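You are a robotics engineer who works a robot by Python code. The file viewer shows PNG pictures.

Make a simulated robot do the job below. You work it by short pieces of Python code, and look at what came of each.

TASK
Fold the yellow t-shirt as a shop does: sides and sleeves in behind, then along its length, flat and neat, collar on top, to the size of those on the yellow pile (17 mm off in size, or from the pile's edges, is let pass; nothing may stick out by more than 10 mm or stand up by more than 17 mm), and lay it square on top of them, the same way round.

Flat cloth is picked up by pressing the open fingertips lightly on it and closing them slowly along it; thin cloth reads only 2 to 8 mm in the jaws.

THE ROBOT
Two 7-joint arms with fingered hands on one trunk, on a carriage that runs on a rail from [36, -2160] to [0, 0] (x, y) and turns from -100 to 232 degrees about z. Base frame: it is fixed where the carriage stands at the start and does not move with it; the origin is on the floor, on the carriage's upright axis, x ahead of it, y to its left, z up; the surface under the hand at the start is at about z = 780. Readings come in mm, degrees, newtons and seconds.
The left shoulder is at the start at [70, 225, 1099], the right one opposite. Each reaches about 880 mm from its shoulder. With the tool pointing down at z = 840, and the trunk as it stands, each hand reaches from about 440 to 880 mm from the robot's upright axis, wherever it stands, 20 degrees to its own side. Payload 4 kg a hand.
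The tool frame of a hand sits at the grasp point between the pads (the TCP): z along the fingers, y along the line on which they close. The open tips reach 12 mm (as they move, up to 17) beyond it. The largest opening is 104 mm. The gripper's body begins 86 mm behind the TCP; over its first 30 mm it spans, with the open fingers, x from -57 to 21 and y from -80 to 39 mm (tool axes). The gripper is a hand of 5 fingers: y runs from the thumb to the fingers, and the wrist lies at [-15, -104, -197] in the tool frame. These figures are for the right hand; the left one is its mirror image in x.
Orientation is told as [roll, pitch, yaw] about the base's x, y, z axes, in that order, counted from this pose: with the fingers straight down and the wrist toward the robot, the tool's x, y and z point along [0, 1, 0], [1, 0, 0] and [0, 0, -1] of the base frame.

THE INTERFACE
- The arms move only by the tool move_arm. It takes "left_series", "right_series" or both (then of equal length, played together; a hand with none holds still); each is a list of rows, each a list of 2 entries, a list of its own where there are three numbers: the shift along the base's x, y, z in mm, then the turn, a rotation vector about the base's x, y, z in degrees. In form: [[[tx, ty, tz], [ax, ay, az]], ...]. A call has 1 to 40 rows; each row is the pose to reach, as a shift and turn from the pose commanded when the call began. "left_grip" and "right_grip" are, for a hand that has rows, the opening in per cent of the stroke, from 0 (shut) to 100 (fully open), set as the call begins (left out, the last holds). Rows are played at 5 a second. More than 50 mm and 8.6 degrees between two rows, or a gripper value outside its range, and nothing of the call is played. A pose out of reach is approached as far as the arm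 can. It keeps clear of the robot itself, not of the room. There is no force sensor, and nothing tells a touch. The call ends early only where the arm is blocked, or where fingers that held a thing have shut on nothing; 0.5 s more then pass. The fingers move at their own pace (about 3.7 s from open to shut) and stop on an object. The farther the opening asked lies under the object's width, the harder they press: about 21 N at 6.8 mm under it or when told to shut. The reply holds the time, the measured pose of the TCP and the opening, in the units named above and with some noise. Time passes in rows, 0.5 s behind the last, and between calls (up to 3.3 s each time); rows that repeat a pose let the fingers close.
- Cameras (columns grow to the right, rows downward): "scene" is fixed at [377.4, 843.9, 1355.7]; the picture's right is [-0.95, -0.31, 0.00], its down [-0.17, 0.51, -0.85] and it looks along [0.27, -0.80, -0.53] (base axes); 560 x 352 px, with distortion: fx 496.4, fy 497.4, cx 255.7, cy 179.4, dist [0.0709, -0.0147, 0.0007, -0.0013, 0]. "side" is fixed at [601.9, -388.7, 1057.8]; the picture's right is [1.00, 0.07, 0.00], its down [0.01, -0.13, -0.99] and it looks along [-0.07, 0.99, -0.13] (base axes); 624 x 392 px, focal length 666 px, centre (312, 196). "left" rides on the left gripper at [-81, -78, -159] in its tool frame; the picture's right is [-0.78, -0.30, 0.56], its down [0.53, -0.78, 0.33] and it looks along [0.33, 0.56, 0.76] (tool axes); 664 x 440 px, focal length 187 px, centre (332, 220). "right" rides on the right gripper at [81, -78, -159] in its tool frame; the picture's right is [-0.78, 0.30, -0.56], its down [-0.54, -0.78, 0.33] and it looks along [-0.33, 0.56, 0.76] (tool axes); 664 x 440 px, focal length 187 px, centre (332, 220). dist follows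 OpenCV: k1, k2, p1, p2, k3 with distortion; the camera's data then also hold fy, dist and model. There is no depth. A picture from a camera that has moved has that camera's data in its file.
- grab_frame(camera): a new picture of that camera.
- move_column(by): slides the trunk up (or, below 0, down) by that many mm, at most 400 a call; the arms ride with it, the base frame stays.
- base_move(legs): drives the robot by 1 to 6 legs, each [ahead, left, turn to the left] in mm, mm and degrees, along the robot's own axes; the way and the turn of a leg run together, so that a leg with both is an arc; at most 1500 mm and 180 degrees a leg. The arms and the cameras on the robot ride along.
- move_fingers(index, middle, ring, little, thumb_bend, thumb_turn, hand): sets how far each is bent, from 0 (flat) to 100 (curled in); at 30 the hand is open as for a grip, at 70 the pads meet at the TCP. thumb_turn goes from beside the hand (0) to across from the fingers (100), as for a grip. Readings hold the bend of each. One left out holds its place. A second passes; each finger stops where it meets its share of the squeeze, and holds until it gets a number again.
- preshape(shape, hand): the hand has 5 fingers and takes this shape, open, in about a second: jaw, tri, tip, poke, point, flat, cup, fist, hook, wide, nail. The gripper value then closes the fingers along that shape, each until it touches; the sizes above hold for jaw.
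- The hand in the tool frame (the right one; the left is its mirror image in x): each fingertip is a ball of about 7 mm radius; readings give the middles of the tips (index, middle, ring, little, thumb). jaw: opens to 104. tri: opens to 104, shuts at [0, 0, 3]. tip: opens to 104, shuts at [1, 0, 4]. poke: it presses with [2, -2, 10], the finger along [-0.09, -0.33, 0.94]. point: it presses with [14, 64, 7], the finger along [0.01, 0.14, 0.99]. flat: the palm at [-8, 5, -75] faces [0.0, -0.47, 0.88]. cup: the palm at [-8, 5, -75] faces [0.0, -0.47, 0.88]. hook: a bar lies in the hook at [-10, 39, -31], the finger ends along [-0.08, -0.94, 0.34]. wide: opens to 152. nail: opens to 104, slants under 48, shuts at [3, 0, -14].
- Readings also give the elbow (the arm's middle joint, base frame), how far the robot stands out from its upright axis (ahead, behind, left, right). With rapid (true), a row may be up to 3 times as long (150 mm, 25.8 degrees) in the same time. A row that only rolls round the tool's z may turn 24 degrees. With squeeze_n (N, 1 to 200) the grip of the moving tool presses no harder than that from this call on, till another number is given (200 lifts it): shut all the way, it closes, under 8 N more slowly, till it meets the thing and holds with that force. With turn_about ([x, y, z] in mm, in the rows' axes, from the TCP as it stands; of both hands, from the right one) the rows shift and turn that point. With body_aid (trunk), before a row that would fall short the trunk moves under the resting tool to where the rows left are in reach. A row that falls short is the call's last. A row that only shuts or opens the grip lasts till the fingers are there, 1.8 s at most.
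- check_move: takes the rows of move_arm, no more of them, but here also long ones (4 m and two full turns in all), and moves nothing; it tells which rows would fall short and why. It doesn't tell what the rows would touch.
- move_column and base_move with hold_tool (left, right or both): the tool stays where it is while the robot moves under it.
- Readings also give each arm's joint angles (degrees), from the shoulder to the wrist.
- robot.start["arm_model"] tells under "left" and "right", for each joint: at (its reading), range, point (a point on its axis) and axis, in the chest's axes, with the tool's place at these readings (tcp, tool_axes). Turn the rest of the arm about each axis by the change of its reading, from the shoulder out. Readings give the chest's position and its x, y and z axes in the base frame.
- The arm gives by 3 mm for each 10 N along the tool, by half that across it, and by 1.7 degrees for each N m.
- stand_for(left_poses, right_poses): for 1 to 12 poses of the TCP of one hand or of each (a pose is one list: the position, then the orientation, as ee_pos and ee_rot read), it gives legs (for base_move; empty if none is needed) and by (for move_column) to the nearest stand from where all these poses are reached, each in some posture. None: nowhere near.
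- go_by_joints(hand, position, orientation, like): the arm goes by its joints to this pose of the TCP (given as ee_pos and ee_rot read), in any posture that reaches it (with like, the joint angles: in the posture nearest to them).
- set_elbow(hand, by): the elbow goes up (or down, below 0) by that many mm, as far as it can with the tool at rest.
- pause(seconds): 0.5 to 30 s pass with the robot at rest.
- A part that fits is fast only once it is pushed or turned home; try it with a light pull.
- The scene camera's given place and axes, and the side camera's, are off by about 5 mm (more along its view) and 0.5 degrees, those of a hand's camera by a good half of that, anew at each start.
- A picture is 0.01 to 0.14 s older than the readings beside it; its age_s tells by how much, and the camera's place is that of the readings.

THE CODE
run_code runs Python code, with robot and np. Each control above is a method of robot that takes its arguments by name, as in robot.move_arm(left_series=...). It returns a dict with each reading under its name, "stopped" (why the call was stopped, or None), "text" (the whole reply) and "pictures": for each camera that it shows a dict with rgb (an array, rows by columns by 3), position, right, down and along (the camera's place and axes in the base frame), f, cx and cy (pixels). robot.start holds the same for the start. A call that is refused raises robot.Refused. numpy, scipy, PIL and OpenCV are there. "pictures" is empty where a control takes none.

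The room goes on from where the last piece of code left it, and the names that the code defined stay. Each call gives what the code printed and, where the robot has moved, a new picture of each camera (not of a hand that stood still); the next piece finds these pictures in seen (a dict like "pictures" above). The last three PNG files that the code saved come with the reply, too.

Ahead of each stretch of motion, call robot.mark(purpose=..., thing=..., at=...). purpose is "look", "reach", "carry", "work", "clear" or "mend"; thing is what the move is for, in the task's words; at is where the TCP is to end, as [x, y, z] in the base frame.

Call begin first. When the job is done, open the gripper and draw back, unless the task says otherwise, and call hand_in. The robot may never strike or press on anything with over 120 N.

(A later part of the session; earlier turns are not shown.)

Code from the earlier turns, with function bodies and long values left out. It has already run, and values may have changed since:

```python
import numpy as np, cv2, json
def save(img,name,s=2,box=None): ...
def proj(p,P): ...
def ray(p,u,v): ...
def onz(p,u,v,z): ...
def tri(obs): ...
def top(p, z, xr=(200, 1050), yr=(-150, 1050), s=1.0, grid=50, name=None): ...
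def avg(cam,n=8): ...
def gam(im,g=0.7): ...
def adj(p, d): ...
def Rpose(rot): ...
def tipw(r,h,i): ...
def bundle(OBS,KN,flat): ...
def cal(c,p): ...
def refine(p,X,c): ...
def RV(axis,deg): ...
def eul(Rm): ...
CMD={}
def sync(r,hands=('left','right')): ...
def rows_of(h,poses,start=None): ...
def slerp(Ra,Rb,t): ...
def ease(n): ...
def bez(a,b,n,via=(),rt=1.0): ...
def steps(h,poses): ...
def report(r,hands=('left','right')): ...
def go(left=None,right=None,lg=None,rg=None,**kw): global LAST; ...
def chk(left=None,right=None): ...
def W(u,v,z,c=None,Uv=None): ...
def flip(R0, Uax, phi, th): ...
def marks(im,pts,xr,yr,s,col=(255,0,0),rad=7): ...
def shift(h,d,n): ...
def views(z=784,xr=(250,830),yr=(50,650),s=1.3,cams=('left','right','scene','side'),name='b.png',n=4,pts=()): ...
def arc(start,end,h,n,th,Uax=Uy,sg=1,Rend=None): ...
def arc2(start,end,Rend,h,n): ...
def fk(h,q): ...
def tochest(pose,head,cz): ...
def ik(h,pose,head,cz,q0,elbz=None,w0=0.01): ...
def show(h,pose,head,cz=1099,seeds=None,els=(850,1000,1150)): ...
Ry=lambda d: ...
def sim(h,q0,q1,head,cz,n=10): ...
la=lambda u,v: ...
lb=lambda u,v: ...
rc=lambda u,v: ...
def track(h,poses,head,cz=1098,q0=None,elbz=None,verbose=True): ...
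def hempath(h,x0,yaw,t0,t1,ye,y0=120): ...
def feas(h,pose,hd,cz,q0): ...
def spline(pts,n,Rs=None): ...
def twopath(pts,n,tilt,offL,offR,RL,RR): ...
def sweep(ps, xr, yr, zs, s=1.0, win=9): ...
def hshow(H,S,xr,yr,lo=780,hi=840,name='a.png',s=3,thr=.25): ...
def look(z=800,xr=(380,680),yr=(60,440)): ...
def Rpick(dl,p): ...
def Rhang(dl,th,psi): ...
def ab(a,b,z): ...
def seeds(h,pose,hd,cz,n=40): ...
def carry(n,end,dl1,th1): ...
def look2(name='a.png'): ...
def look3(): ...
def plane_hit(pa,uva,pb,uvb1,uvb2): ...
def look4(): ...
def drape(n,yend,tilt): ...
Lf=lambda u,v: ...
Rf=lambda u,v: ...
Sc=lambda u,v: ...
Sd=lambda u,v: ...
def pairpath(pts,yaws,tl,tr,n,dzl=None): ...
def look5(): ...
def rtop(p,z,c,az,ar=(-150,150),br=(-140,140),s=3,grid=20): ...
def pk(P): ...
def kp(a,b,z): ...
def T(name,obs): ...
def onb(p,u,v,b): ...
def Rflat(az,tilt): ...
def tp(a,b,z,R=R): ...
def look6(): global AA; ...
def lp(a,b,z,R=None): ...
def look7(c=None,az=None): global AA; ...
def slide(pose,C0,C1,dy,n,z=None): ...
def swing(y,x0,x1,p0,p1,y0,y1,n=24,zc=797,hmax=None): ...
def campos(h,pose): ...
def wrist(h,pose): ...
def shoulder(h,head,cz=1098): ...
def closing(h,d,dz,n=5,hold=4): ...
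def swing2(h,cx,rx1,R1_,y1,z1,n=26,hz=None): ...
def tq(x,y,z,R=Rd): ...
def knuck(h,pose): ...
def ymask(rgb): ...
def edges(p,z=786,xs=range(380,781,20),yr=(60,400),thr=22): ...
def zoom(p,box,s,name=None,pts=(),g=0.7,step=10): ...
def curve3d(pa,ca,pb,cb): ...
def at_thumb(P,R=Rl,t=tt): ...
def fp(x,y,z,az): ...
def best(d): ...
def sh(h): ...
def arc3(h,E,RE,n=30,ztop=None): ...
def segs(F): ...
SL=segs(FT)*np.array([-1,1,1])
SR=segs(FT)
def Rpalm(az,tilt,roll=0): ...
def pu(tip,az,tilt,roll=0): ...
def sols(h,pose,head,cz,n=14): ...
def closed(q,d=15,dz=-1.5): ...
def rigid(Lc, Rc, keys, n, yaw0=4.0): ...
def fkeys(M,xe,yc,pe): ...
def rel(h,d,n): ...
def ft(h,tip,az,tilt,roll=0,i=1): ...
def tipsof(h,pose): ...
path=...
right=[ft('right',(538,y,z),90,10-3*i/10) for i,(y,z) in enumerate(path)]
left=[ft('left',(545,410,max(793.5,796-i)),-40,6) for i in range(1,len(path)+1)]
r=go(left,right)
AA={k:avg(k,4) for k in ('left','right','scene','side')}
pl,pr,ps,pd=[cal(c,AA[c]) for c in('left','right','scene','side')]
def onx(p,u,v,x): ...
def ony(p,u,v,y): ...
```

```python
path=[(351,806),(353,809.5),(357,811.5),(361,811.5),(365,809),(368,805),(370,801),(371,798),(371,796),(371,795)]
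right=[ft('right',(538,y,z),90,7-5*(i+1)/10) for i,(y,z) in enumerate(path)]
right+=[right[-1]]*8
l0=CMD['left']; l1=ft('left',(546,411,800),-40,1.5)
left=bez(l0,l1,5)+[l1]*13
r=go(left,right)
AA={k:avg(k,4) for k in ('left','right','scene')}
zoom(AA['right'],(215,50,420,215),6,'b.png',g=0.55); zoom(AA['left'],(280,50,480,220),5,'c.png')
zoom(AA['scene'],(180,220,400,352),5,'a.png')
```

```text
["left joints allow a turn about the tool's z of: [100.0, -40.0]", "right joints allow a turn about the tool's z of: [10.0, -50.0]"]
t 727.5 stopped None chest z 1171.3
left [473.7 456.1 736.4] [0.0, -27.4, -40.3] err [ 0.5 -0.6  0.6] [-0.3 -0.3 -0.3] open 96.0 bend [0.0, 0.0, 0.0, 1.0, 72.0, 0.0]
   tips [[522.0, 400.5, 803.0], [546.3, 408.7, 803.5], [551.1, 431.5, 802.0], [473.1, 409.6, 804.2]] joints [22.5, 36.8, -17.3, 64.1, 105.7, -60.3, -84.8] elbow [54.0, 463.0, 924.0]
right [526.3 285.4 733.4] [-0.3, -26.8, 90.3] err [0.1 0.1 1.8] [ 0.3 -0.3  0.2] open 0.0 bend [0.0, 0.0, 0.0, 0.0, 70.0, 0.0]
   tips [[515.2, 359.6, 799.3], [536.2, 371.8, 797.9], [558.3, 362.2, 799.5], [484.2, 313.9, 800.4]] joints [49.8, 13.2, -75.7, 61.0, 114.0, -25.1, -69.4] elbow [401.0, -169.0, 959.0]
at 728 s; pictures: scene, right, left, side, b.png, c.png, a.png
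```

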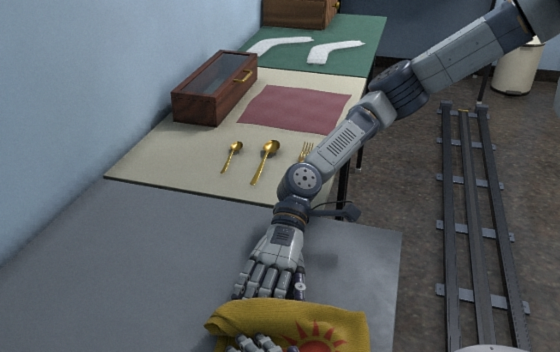

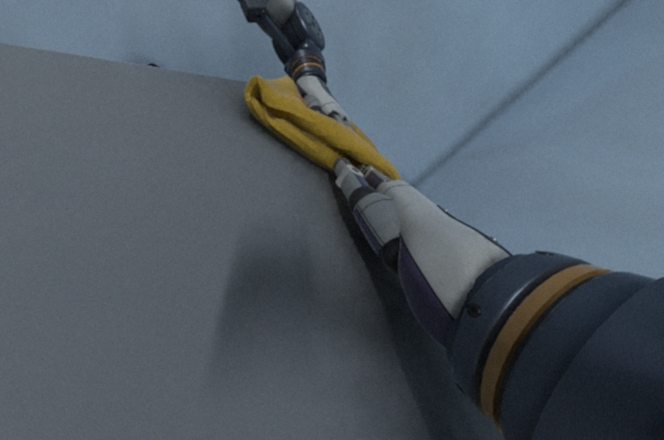

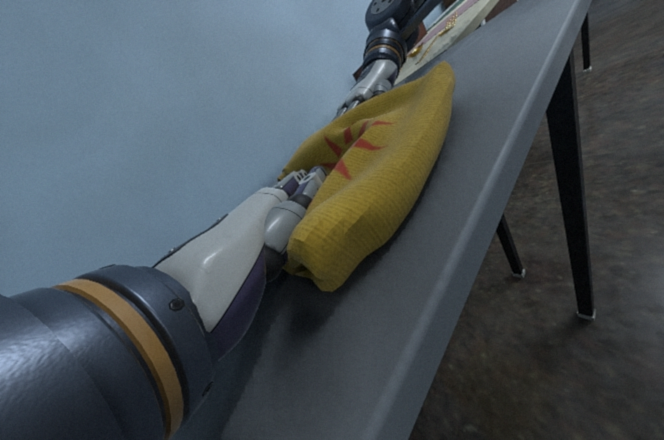

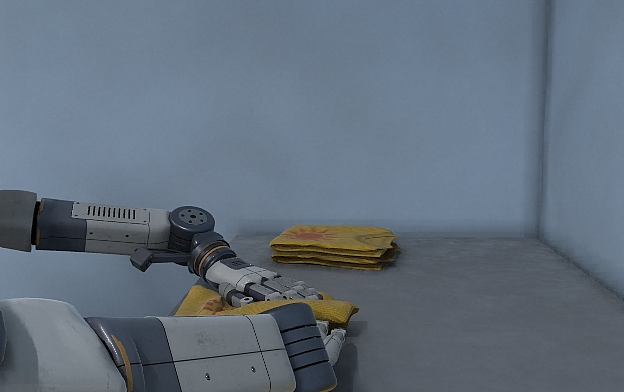

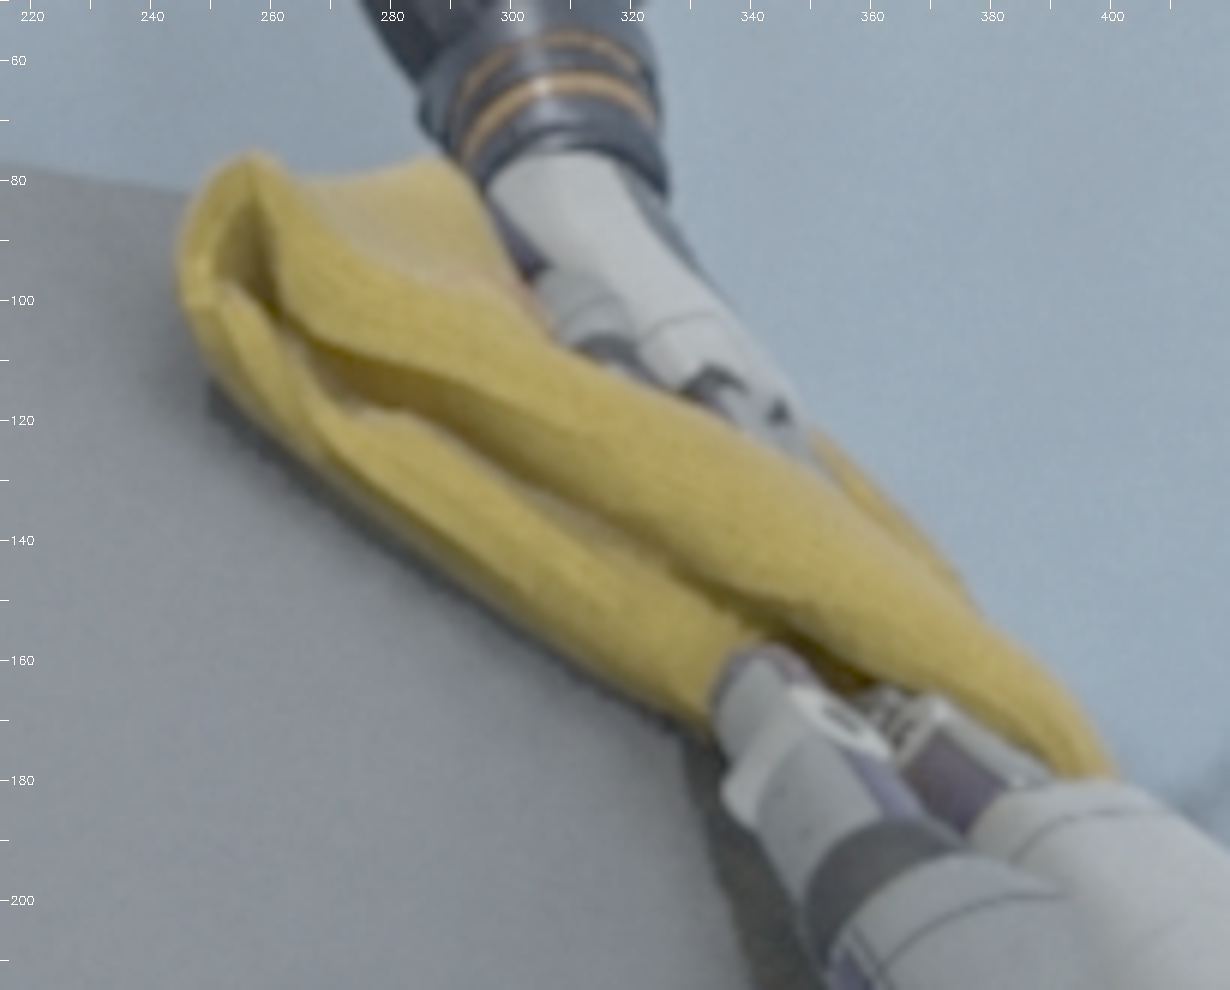

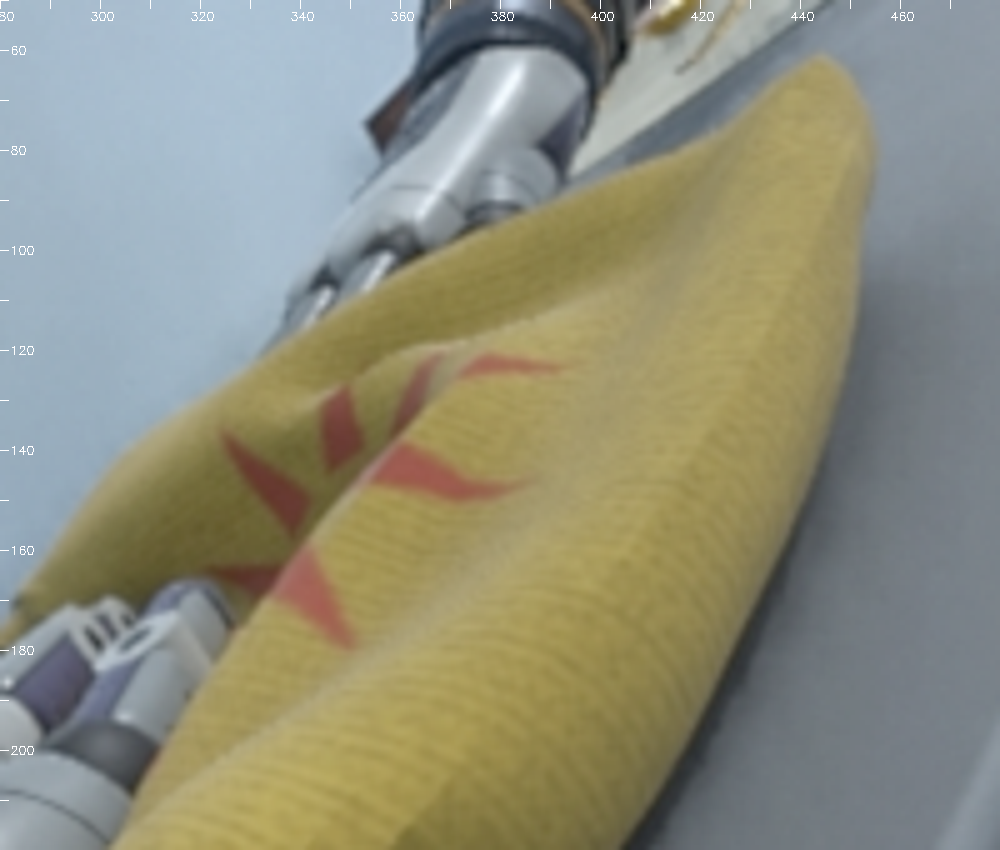

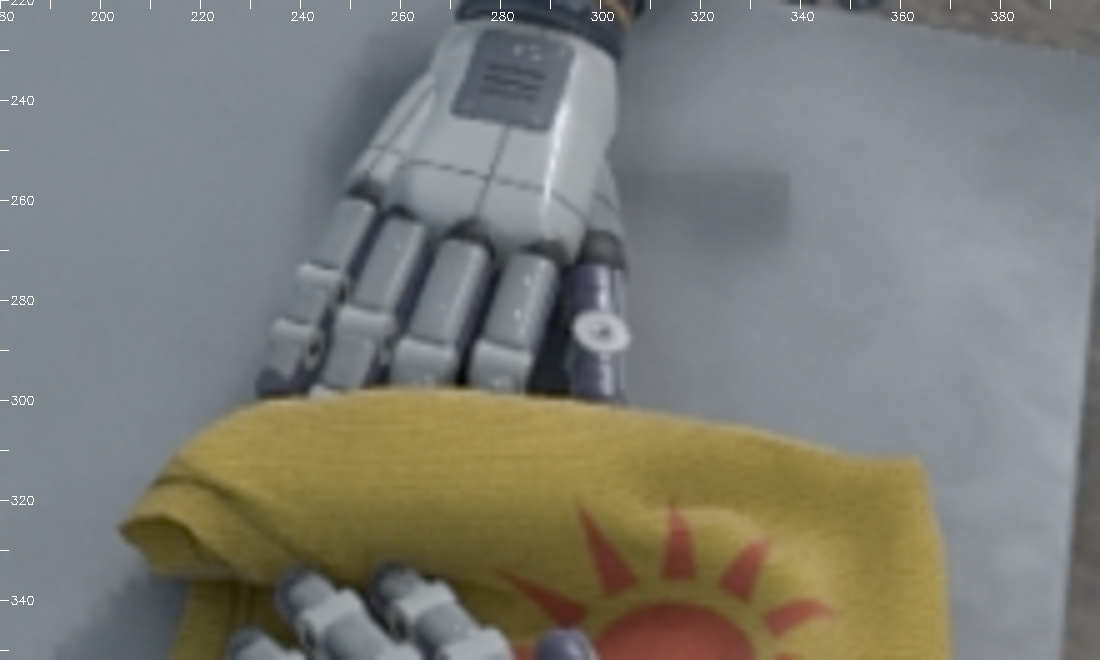

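```python
left=bez(CMD['left'],ft('left',(549,374,848),-62,3),9,via=[CMD['left'][0]+np.array([0,5,45.])],rt=0.9)
left+=[ft('left',(549,y,z),-62,3) for y,z in ((367,841),(363,834),(360,827),(358,821),(356,818),(352,818),(347,818.7),(342,819.7),(338,820.5))]
left+=[left[-1]]*4
print([tipsof('left',p)[1].round().tolist() for p in left[:9]])
r=chk(left,None)
if 'every row is in reach' in r['text']:
    robot.mark(purpose='work',thing='roll the right shoulder fold of the yellow t-shirt under',at=[float(v) for v in left[-1][0].round()])
    r=go(left,None); report(r,['right'])
    AA={k:avg(k,4) for k in ('left','right','scene')}
    zoom(AA['right'],(215,50,420,215),6,'b.png',g=0.55); zoom(AA['left'],(270,70,520,300),4,'c.png')
    zoom(AA['scene'],(180,220,400,352),5,'a.png')
```

```text
[[545.0, 409.0, 806.0], [543.0, 406.0, 814.0], [542.0, 403.0, 822.0], [541.0, 398.0, 830.0], [541.0, 393.0, 837.0], [542.0, 387.0, 842.0], [543.0, 381.0, 845.0], [546.0, 376.0, 847.0], [549.0, 374.0, 848.0]]
every row is in reach
left fingertips at the last pose, as now bent (base frame): [[524.0, 337.0, 823.0], [549.0, 336.0, 823.0], [562.0, 356.0, 823.0], [571.0, 388.0, 824.0], [481.0, 364.0, 826.0]]
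["left joints allow a turn about the tool's z of: [40.0, -260.0]"]
t 732.4 stopped None chest z 1170.4
left [498.6 408.5 759.4] [0.0, -26.0, -62.3] err [ 0.8 -0.6  0.8] [-0.4 -0.2 -0.3] open 96.0 bend [1.0, 0.0, 0.0, 1.0, 70.0, 0.0]
   tips [[522.6, 336.1, 822.3], [548.6, 336.3, 822.9], [561.9, 355.3, 823.2], [478.3, 362.6, 826.9]] joints [39.0, 31.0, -27.2, 49.9, 104.5, -79.3, -93.7] elbow [136.0, 456.0, 951.0]
t 732.4 stopped None chest z 1170.4
right [526.2 285.4 732.7] [-0.3, -26.6, 90.2] err [0.  0.1 1.1] [ 0.1 -0.3  0.1] open 0.0 bend [0.0, 0.0, 0.0, 0.0, 70.0, 0.0]
   tips [[513.7, 360.8, 797.9], [536.5, 370.8, 798.5], [558.3, 362.4, 798.5], [484.2, 314.2, 799.6]] joints [50.0, 13.2, -76.0, 61.1, 113.8, -25.0, -69.0] elbow [401.0, -168.0, 958.0]
at 732 s; pictures: scene, left, side, b.png, c.png, a.png
```

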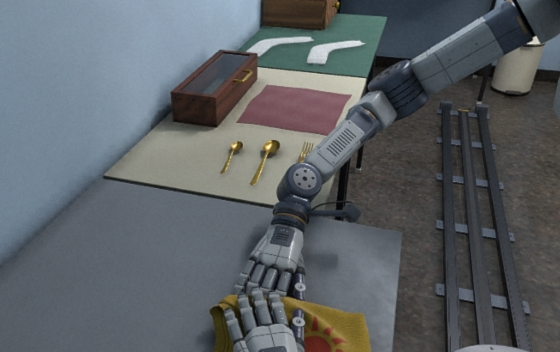

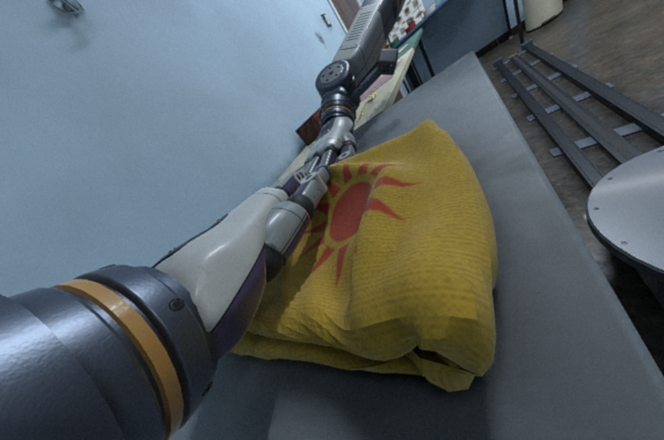

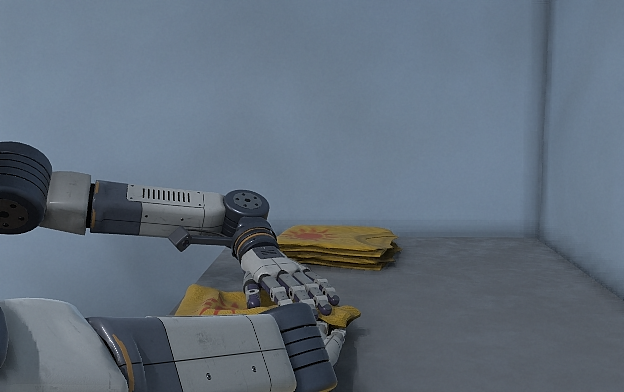

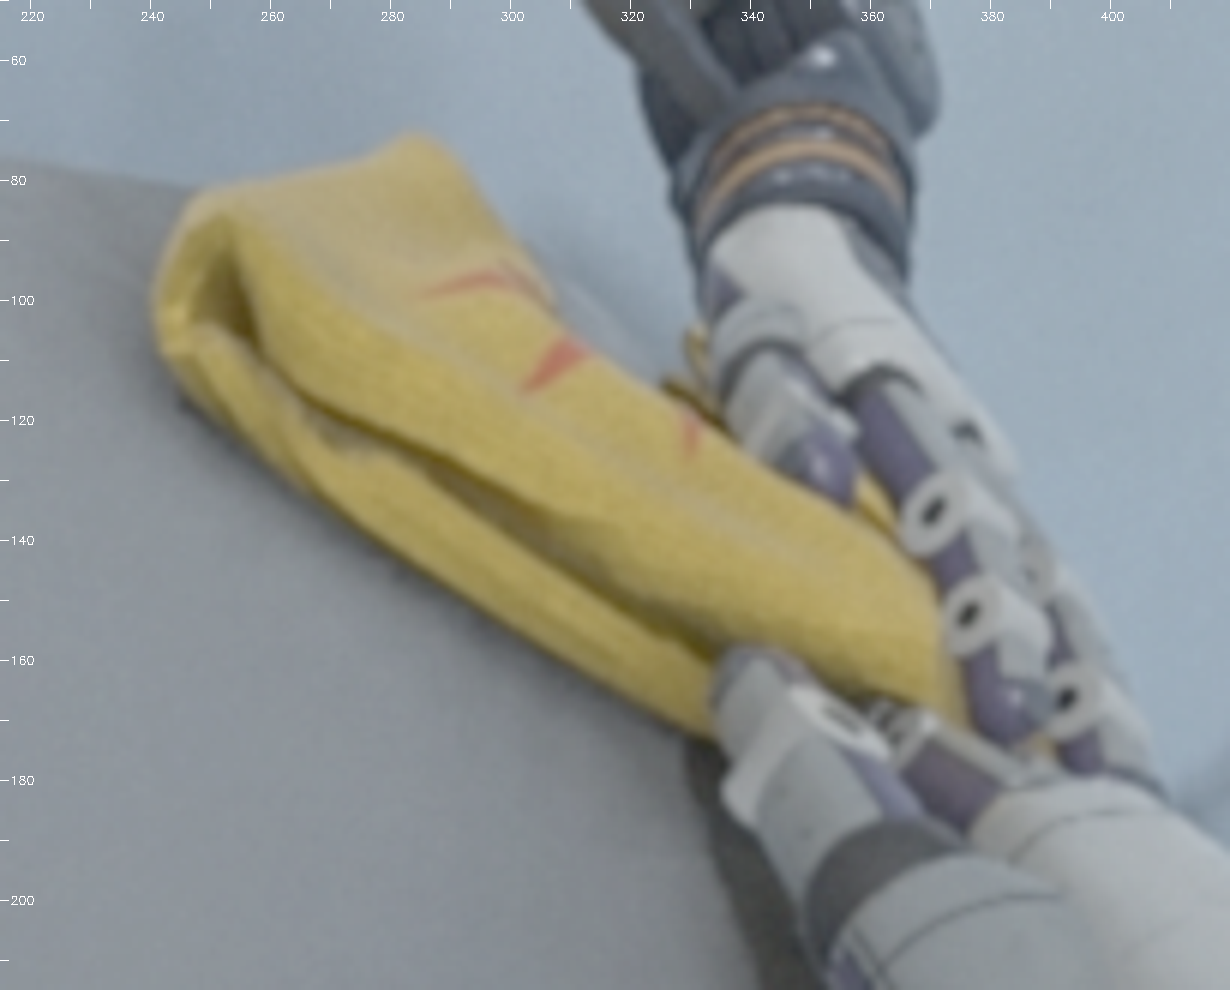

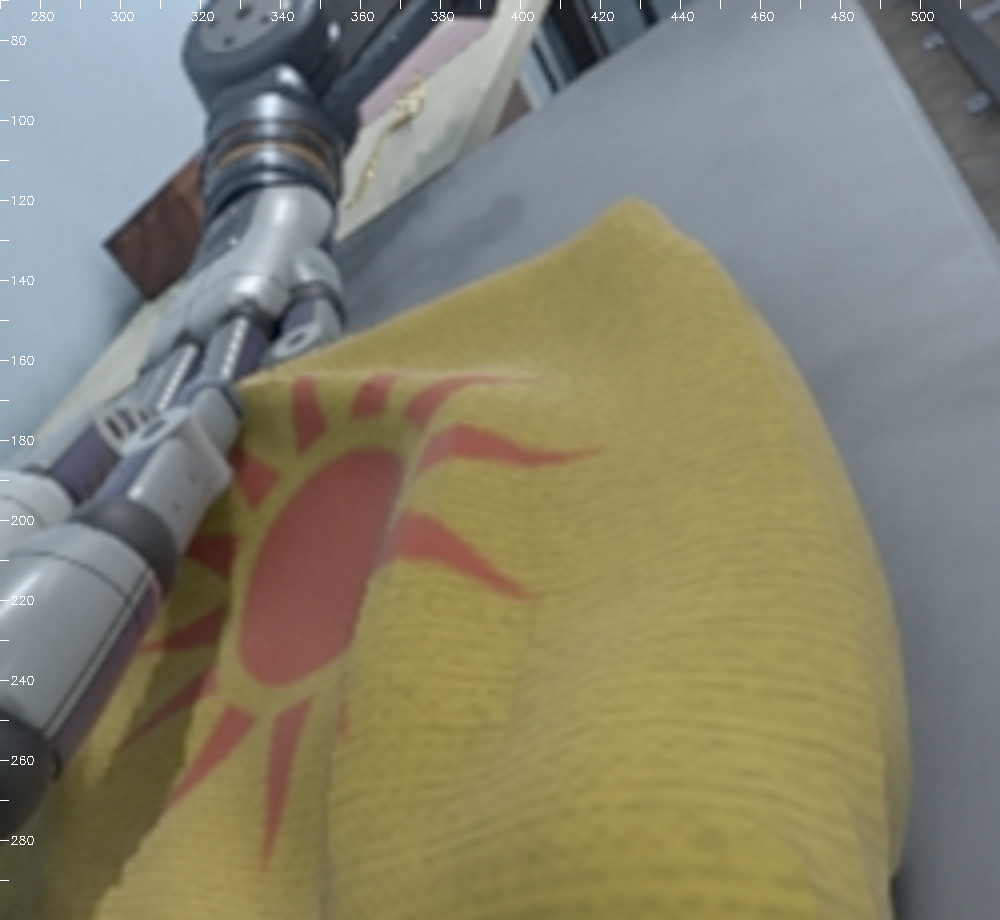

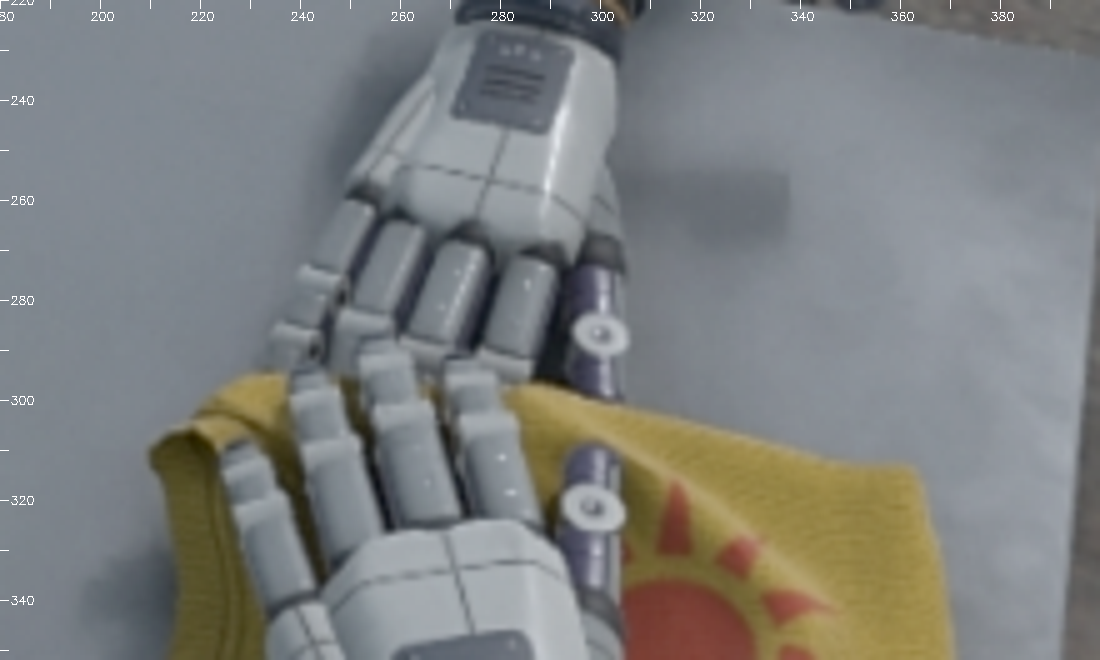

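```python
pl,pr,ps=[cal(c,AA[c]) for c in('left','right','scene')]
for z in (805,815): print(z,'collar tip',onz(ps,210,311,z).round(),'shoulder',onz(ps,229,295,z).round(),'edge',[onz(ps,*uv,z).round() for uv in [(290,297),(320,305),(345,311)]])
r=robot.move_fingers(thumb_turn=22,hand='left'); LAST=r; report(r)
```

```text
805 collar tip [605. 376. 805.] shoulder [590. 338. 805.] edge [array([501., 314., 805.]), array([455., 315., 805.]), array([418., 315., 805.])]
815 collar tip [601. 385. 815.] shoulder [586. 347. 815.] edge [array([499., 323., 815.]), array([454., 325., 815.]), array([417., 325., 815.])]
t 733.7 stopped None chest z 1170.4
left [498.5 408.4 759. ] [0.0, -25.8, -62.3] err [ 0.7 -0.7  0.4] [-0.3 -0.1 -0.3] open 38.8 bend [0.0, 0.0, 0.0, 1.0, 70.0, 1.0]
   tips [[523.3, 336.5, 821.5], [548.6, 336.0, 822.1], [564.4, 354.1, 823.2], [477.4, 363.2, 822.7]] joints [38.9, 31.0, -27.3, 50.0, 104.4, -79.2, -93.6] elbow [136.0, 457.0, 951.0]
right [526.3 285.5 733.3] [-0.3, -26.7, 90.2] err [0.1 0.2 1.7] [ 0.2 -0.3  0.1] open 0.0 bend [0.0, 0.0, 1.0, 0.0, 70.0, 0.0]
   tips [[514.9, 360.2, 795.8], [536.7, 371.6, 795.0], [558.4, 361.6, 797.1], [484.3, 314.2, 800.3]] joints [50.0, 13.2, -75.9, 61.1, 113.9, -25.0, -69.0] elbow [401.0, -169.0, 958.0]
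at 734 s; pictures: scene, left, side
```

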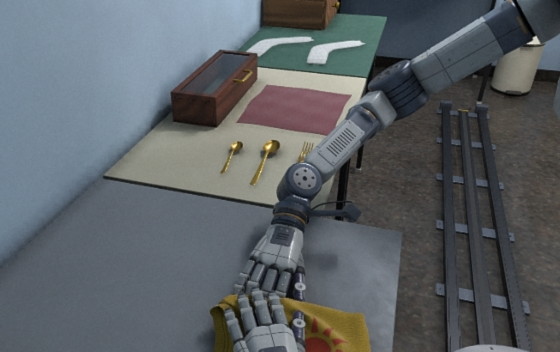

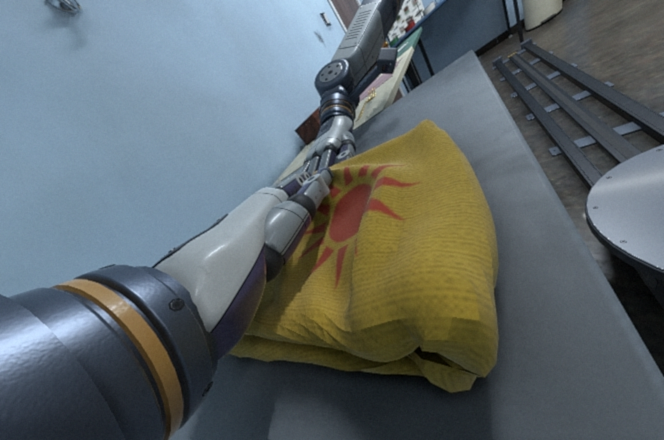

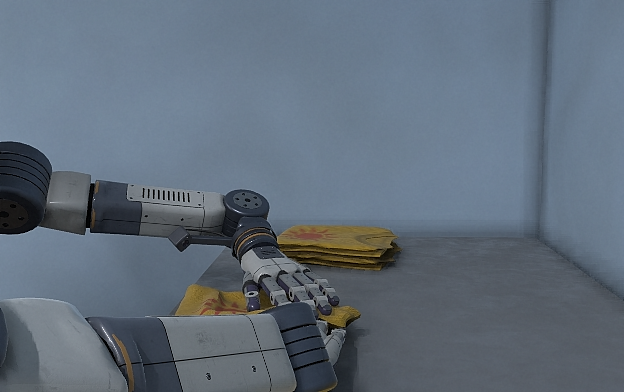

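```python
r=robot.preshape(shape='flat',hand='left'); LAST=r
E=ft('left',(476,340,797),-62,0)
left=bez(CMD['left'],ft('left',(476,340,815),-62,0),9,via=[CMD['left'][0]+np.array([0,0,25.]),E[0]+np.array([0,0,52.])])+[ft('left',(476,340,z),-62,0) for z in (808,803,800,798,797)]
print([tipsof('left',p)[1].round().tolist() for p in left])
print(round(min(np.linalg.norm((a[0]+SL@a[1].T)[:,None]-(CMD['right'][0]+SR@CMD['right'][1].T)[None],axis=2).min() for a in left)))
robot.mark(purpose='work',thing='folded yellow t-shirt (hold it, draw the fingers out of the fold)',at=[float(v) for v in E[0].round()])
r=go(left,None)
right=[ft('right',(538+dx,371+dy,z),90,2) for dx,dy,z in ((1,0,797.5),(5,0,799),(12,0,799),(22,0,798.5),(34,-1,797),(47,-2,795),(60,-3,793),(73,-4,792),(86,-6,792),(97,-10,793),(104,-20,798))]
r=chk(None,right)
if 'every row is in reach' in r['text']:
    r=go(None,right); report(r,['left'])
    AA={k:avg(k,4) for k in ('left','right','scene')}
    zoom(AA['right'],(150,50,420,230),5,'b.png',g=0.55); zoom(AA['left'],(250,70,520,300),4,'c.png')
    zoom(AA['scene'],(160,220,400,352),5,'a.png')
```

```text
[[548.0, 338.0, 826.0], [543.0, 338.0, 832.0], [533.0, 339.0, 837.0], [520.0, 339.0, 840.0], [505.0, 339.0, 839.0], [492.0, 339.0, 835.0], [482.0, 340.0, 829.0], [477.0, 340.0, 822.0], [476.0, 340.0, 815.0], [476.0, 340.0, 808.0], [476.0, 340.0, 803.0], [476.0, 340.0, 800.0], [476.0, 340.0, 798.0], [476.0, 340.0, 797.0]]
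23
["left joints allow a turn about the tool's z of: [90.0, -60.0]"]
t 738.0 stopped None chest z 1170.4
left [427.8 407.8 733.4] [0.1, -28.9, -62.0] err [ 1.4 -0.3  2.8] [-0.3 -0.3  0. ] open 0.0 bend [0.0, 0.0, 0.0, 0.0, 72.0, 0.0]
   tips [[450.4, 338.3, 801.3], [477.3, 338.3, 802.6], [492.3, 357.0, 801.8], [404.1, 365.3, 801.9]] joints [24.5, 36.5, -21.1, 61.9, 108.9, -78.1, -95.8] elbow [63.0, 464.0, 926.0]
every row is in reach
right fingertips at the last pose, as now bent (base frame): [[619.0, 341.0, 802.0], [641.0, 352.0, 800.0], [663.0, 342.0, 801.0], [685.0, 317.0, 802.0], [589.0, 294.0, 803.0]]
["right joints allow a turn about the tool's z of: [30.0, 0.0]"]
t 741.0 stopped None chest z 1170.4
right [630.3 265.7 736.3] [-0.3, -26.7, 90.3] err [0.1 0.4 1.7] [ 0.2 -0.3  0.2] open 96.0 bend [0.0, 0.0, 0.0, 0.0, 70.0, 0.0]
   tips [[617.9, 340.0, 802.2], [641.4, 351.3, 800.8], [662.5, 342.2, 801.8], [588.2, 294.4, 803.3]] joints [56.1, 0.1, -58.9, 22.8, 121.9, -47.3, -94.5] elbow [405.0, -88.0, 989.0]
t 741.0 stopped None chest z 1170.4
left [427.8 407.9 733.4] [0.1, -28.8, -62.0] err [ 1.4 -0.2  2.8] [-0.2 -0.2  0. ] open 96.0 bend [1.0, 0.0, 0.0, 1.0, 70.0, 0.0]
   tips [[450.5, 338.3, 801.2], [476.5, 339.8, 802.5], [492.2, 357.2, 799.7], [404.0, 365.1, 802.0]] joints [24.6, 36.5, -21.1, 61.9, 108.9, -78.0, -95.8] elbow [63.0, 464.0, 926.0]
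at 741 s; pictures: scene, right, left, side, b.png, c.png, a.png
```

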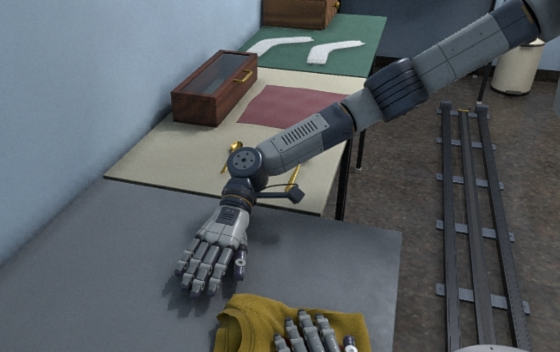

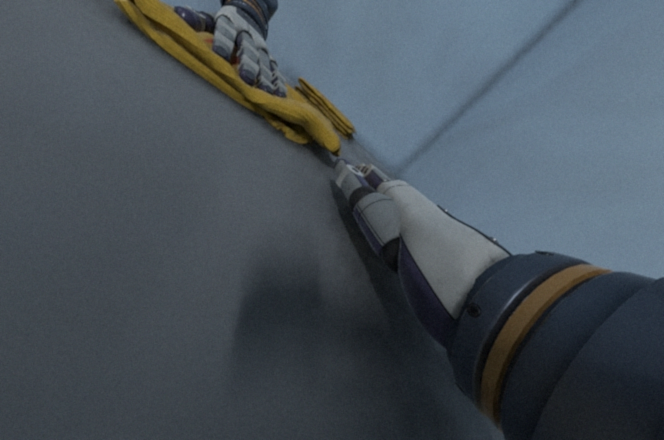

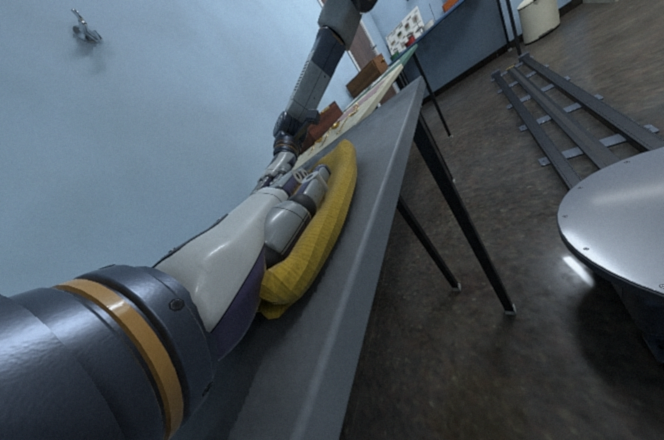

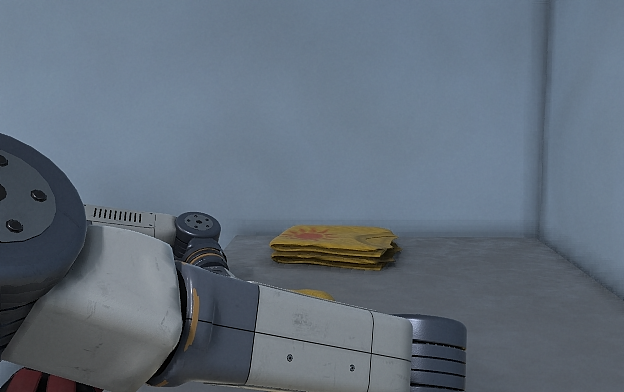

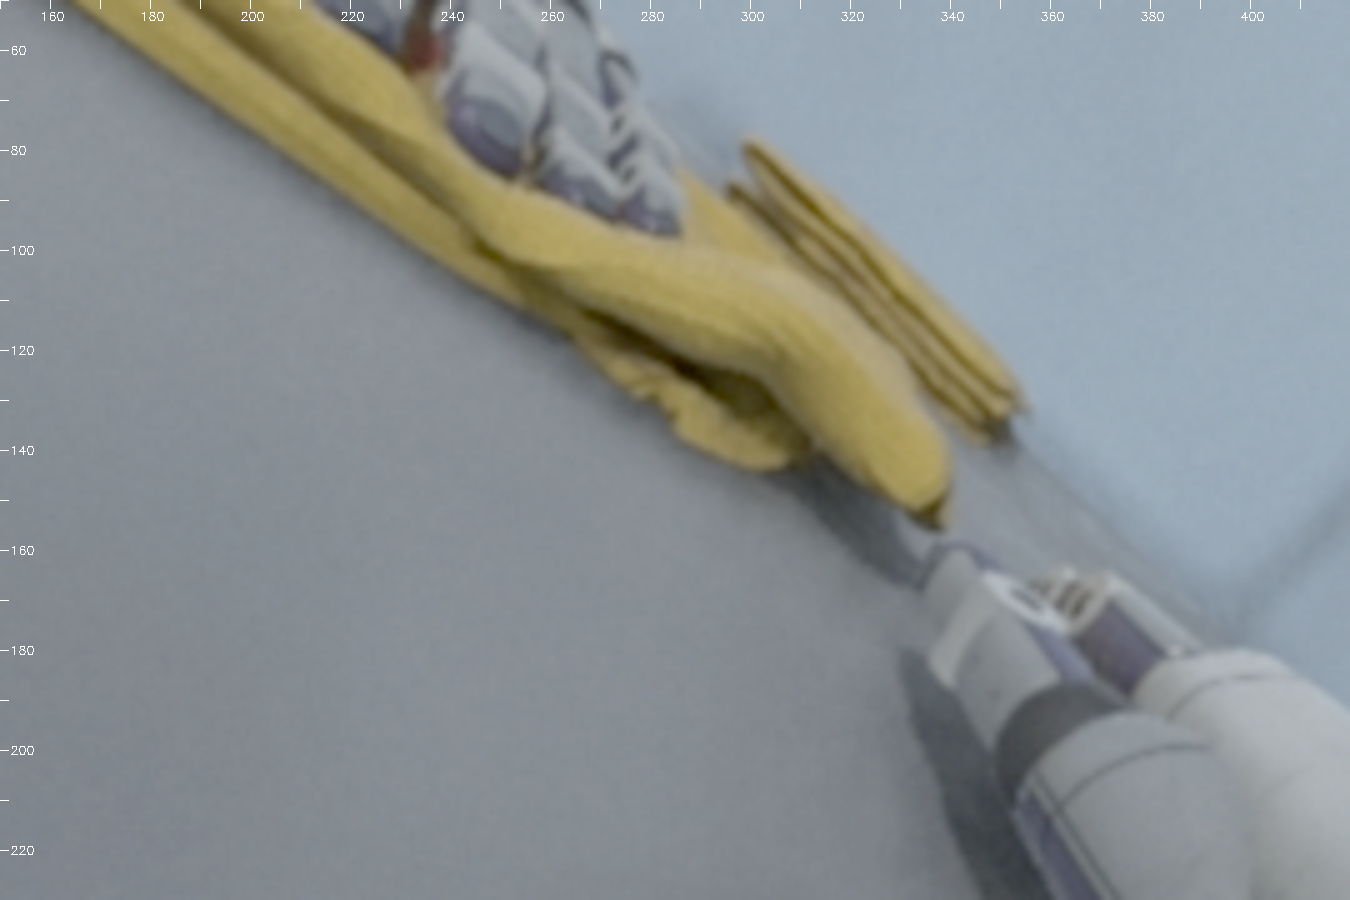

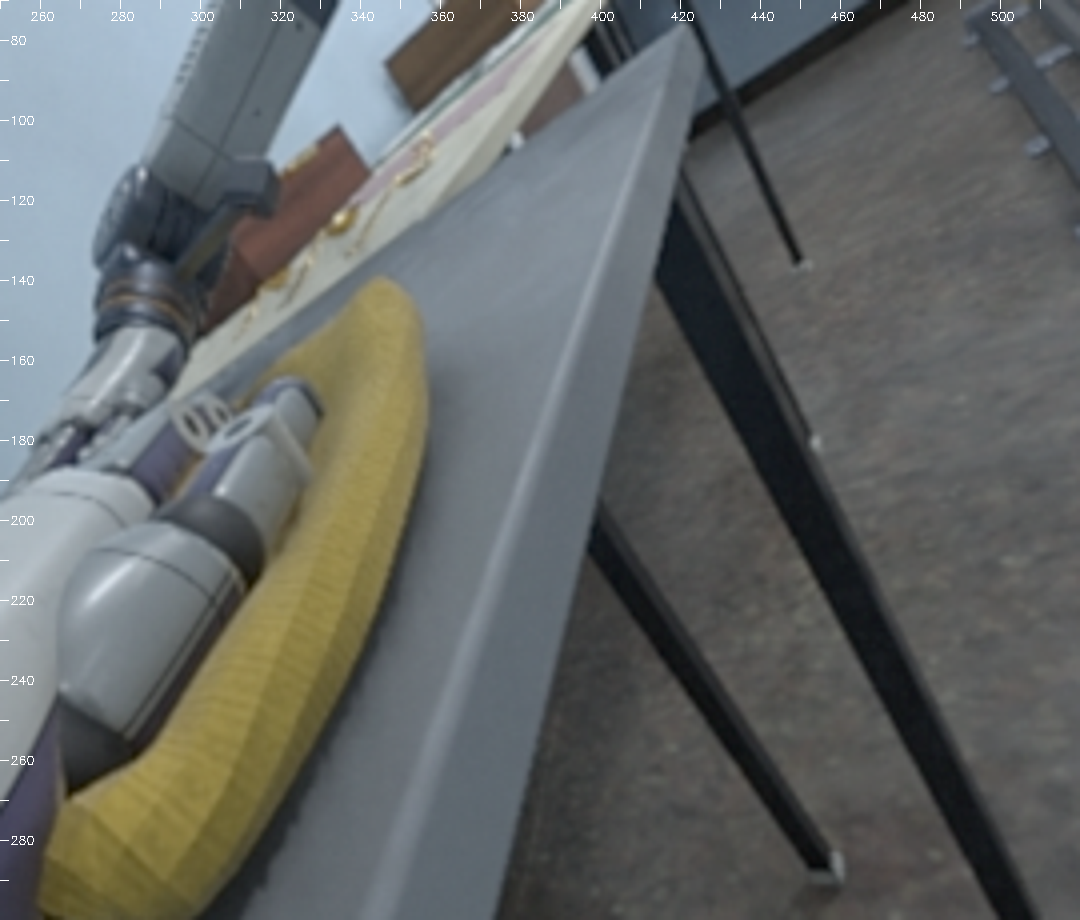

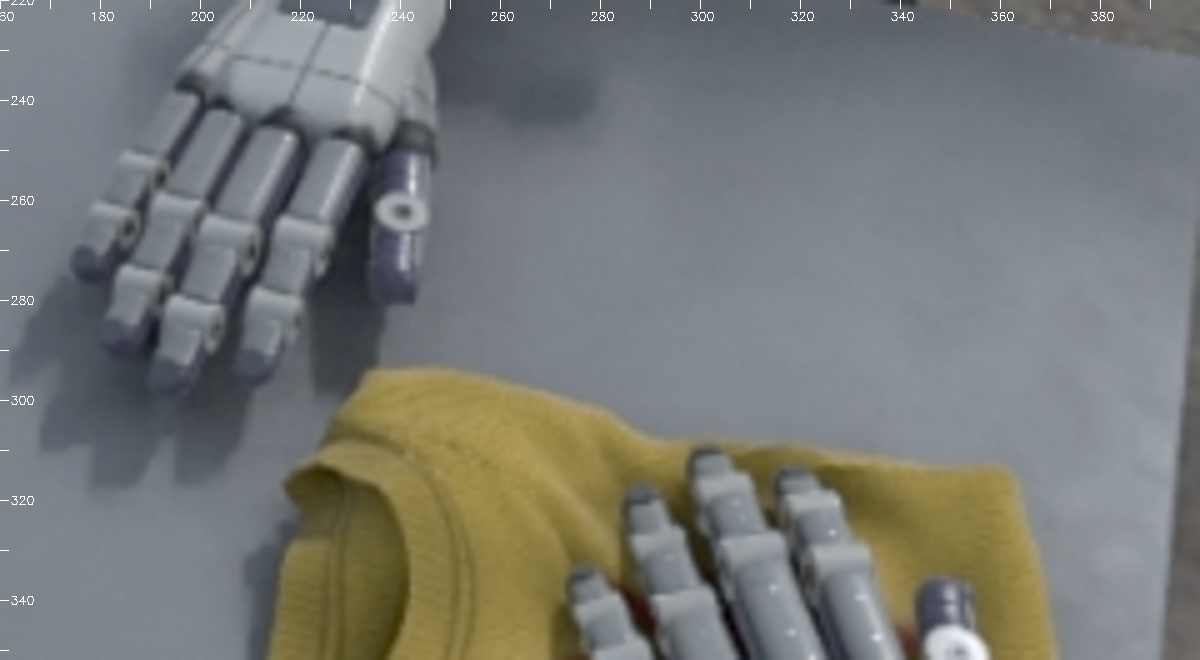

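```python
pl,pr,ps=[cal(c,AA[c]) for c in('left','right','scene')]
print('hem low edge',[onz(pr,*uv,783).round() for uv in [(170,53),(210,80),(250,108),(268,121),(288,139),(303,144),(311,141)]])
print('shoulder corner',tri([(pr,338,150),(ps,233,294)]))
for z in (800,812): print(z,'collar tip',onz(ps,217,317,z).round(),'edge',[onz(ps,*uv,z).round() for uv in [(233,294),(255,294),(280,302),(292,308),(330,311),(360,313)]])
zoom(AA['right'],(230,70,360,170),10,'b.png',g=0.5)
```

```text
hem low edge [array([431., 312., 783.]), array([456., 322., 783.]), array([489., 332., 783.]), array([508., 336., 783.]), array([533., 330., 783.]), array([548., 354., 783.]), array([554., 394., 783.])]
shoulder corner (array([582.30039909, 336.88025748, 807.05586327]), [array([1.2, 0.4]), array([0.8, 0.5])])
800 collar tip [593. 379. 800.] edge [array([586., 330., 800.]), array([554., 319., 800.]), array([514., 323., 800.]), array([494., 329., 800.]), array([439., 318., 800.]), array([397., 308., 800.])]
812 collar tip [588. 389. 812.] edge [array([582., 341., 812.]), array([551., 331., 812.]), array([511., 335., 812.]), array([491., 340., 812.]), array([438., 329., 812.]), array([397., 319., 812.])]
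at 741 s; pictures: b.png
```

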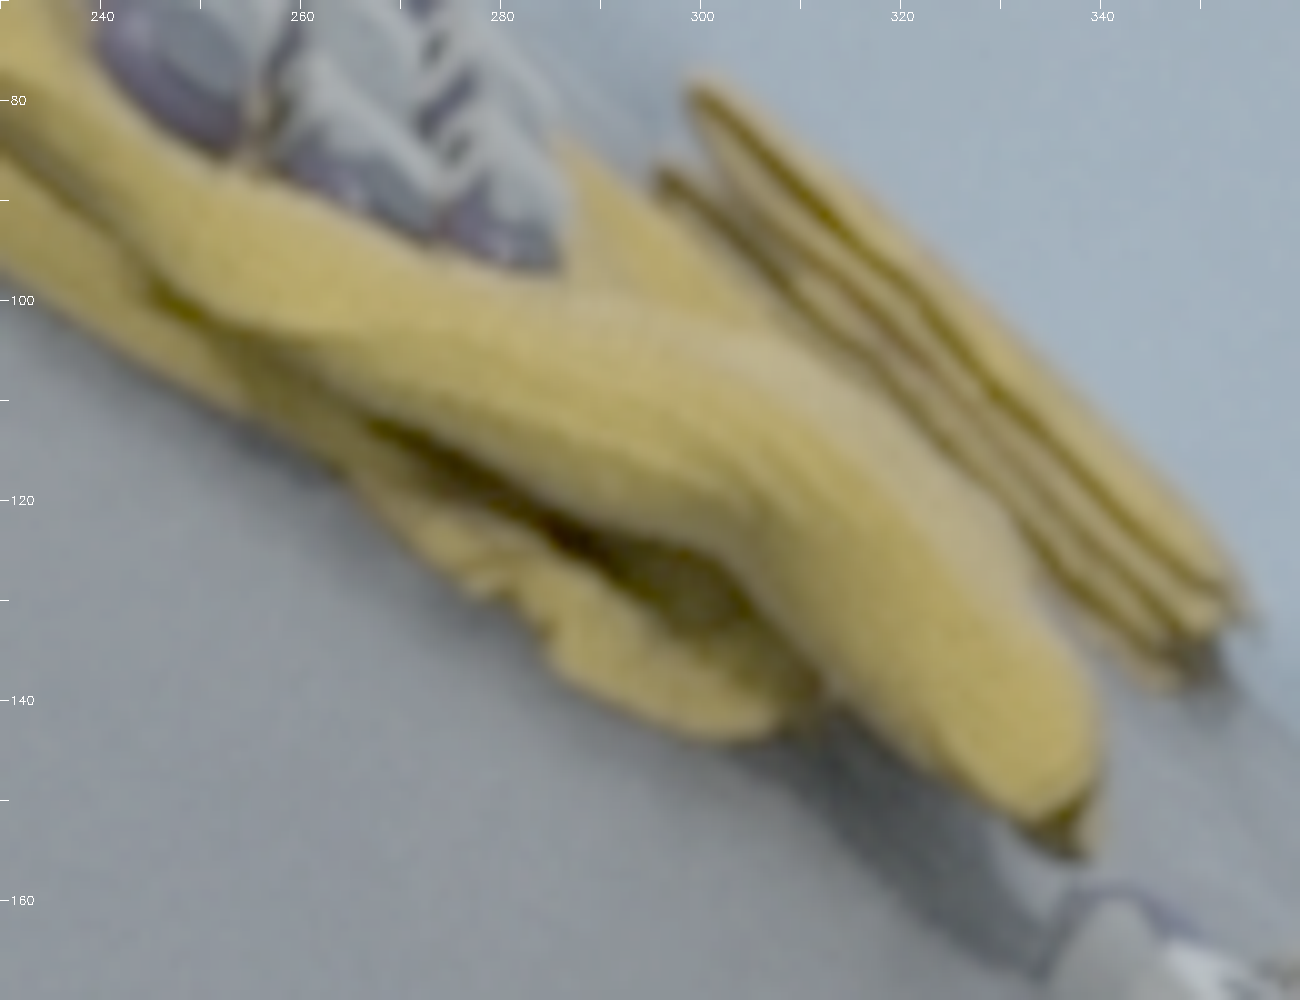

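```python
robot.mark(purpose='work',thing='folded yellow t-shirt (press it flat)',at=[540,266,730])
E=ft('right',(551,345,836),90,2)
right=bez(CMD['right'],E,8,via=[CMD['right'][0]+np.array([0,-5,55.]),E[0]+np.array([10,0,18.])])+[ft('right',(551,y,z),90,2) for y,z in ((346,826),(347,817),(348,809),(349,803),(350,799),(351,796),(351,794.5))]
print([tipsof('right',p)[1].round().tolist() for p in right])
print(round(min(np.linalg.norm((CMD['left'][0]+SL@CMD['left'][1].T)[:,None]-(b[0]+SR@b[1].T)[None],axis=2).min() for b in right)))
r=chk(None,right)
if 'every row is in reach' in r['text']:
    r=go(None,right); r=robot.pause(seconds=5); LAST=r; report(r)
    AA={k:avg(k,4) for k in ('left','right','scene')}
    zoom(AA['right'],(190,50,420,230),5,'b.png',g=0.55)
    zoom(AA['scene'],(160,220,400,352),5,'a.png')
```

```text
[[640.0, 350.0, 811.0], [633.0, 348.0, 825.0], [619.0, 347.0, 837.0], [600.0, 346.0, 844.0], [580.0, 346.0, 846.0], [565.0, 345.0, 844.0], [555.0, 345.0, 840.0], [551.0, 345.0, 836.0], [551.0, 346.0, 826.0], [551.0, 347.0, 817.0], [551.0, 348.0, 809.0], [551.0, 349.0, 803.0], [551.0, 350.0, 799.0], [551.0, 351.0, 796.0], [551.0, 351.0, 794.0]]
41
every row is in reach
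right fingertips at the last pose, as now bent (base frame): [[527.0, 340.0, 798.0], [550.0, 352.0, 797.0], [572.0, 342.0, 798.0], [594.0, 317.0, 799.0], [498.0, 294.0, 799.0]]
["right joints allow a turn about the tool's z of: [10.0, -50.0]"]
t 745.3 stopped None chest z 1171.1
right [539.5 264.8 731.8] [-0.3, -26.8, 90.2] err [ 0.3 -0.5  0.7] [ 0.3 -0.3  0.1] open 96.0 bend [0.0, 0.0, 0.0, 0.0, 70.0, 0.0]
   tips [[527.2, 339.0, 797.8], [550.7, 351.3, 797.5], [571.8, 341.1, 797.5], [497.5, 293.4, 798.8]] joints [48.3, 15.0, -72.1, 60.9, 113.9, -28.2, -71.9] elbow [398.0, -181.0, 954.0]
t 750.4 stopped None chest z 1171.1
left [427.2 407.9 732.7] [0.1, -28.7, -62.0] err [ 0.8 -0.2  2.1] [-0.1 -0.2  0. ] open 96.0 bend [1.0, 0.0, 0.0, 0.0, 70.0, 0.0]
   tips [[449.9, 338.2, 800.4], [476.0, 339.7, 801.7], [491.4, 358.2, 800.5], [408.9, 365.7, 801.6]] joints [24.5, 36.5, -21.1, 61.9, 108.8, -78.0, -95.9] elbow [63.0, 463.0, 926.0]
right [539.4 264.9 731.7] [-0.3, -26.8, 90.2] err [ 0.2 -0.4  0.6] [ 0.3 -0.3  0.1] open 0.0 bend [0.0, 0.0, 0.0, 0.0, 70.0, 0.0]
   tips [[527.1, 339.1, 797.7], [550.6, 351.4, 797.4], [571.7, 341.2, 797.4], [497.4, 293.5, 798.7]] joints [48.4, 15.0, -72.1, 60.8, 113.8, -28.2, -71.8] elbow [398.0, -181.0, 954.0]
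at 750 s; pictures: scene, right, side, b.png, a.png
```

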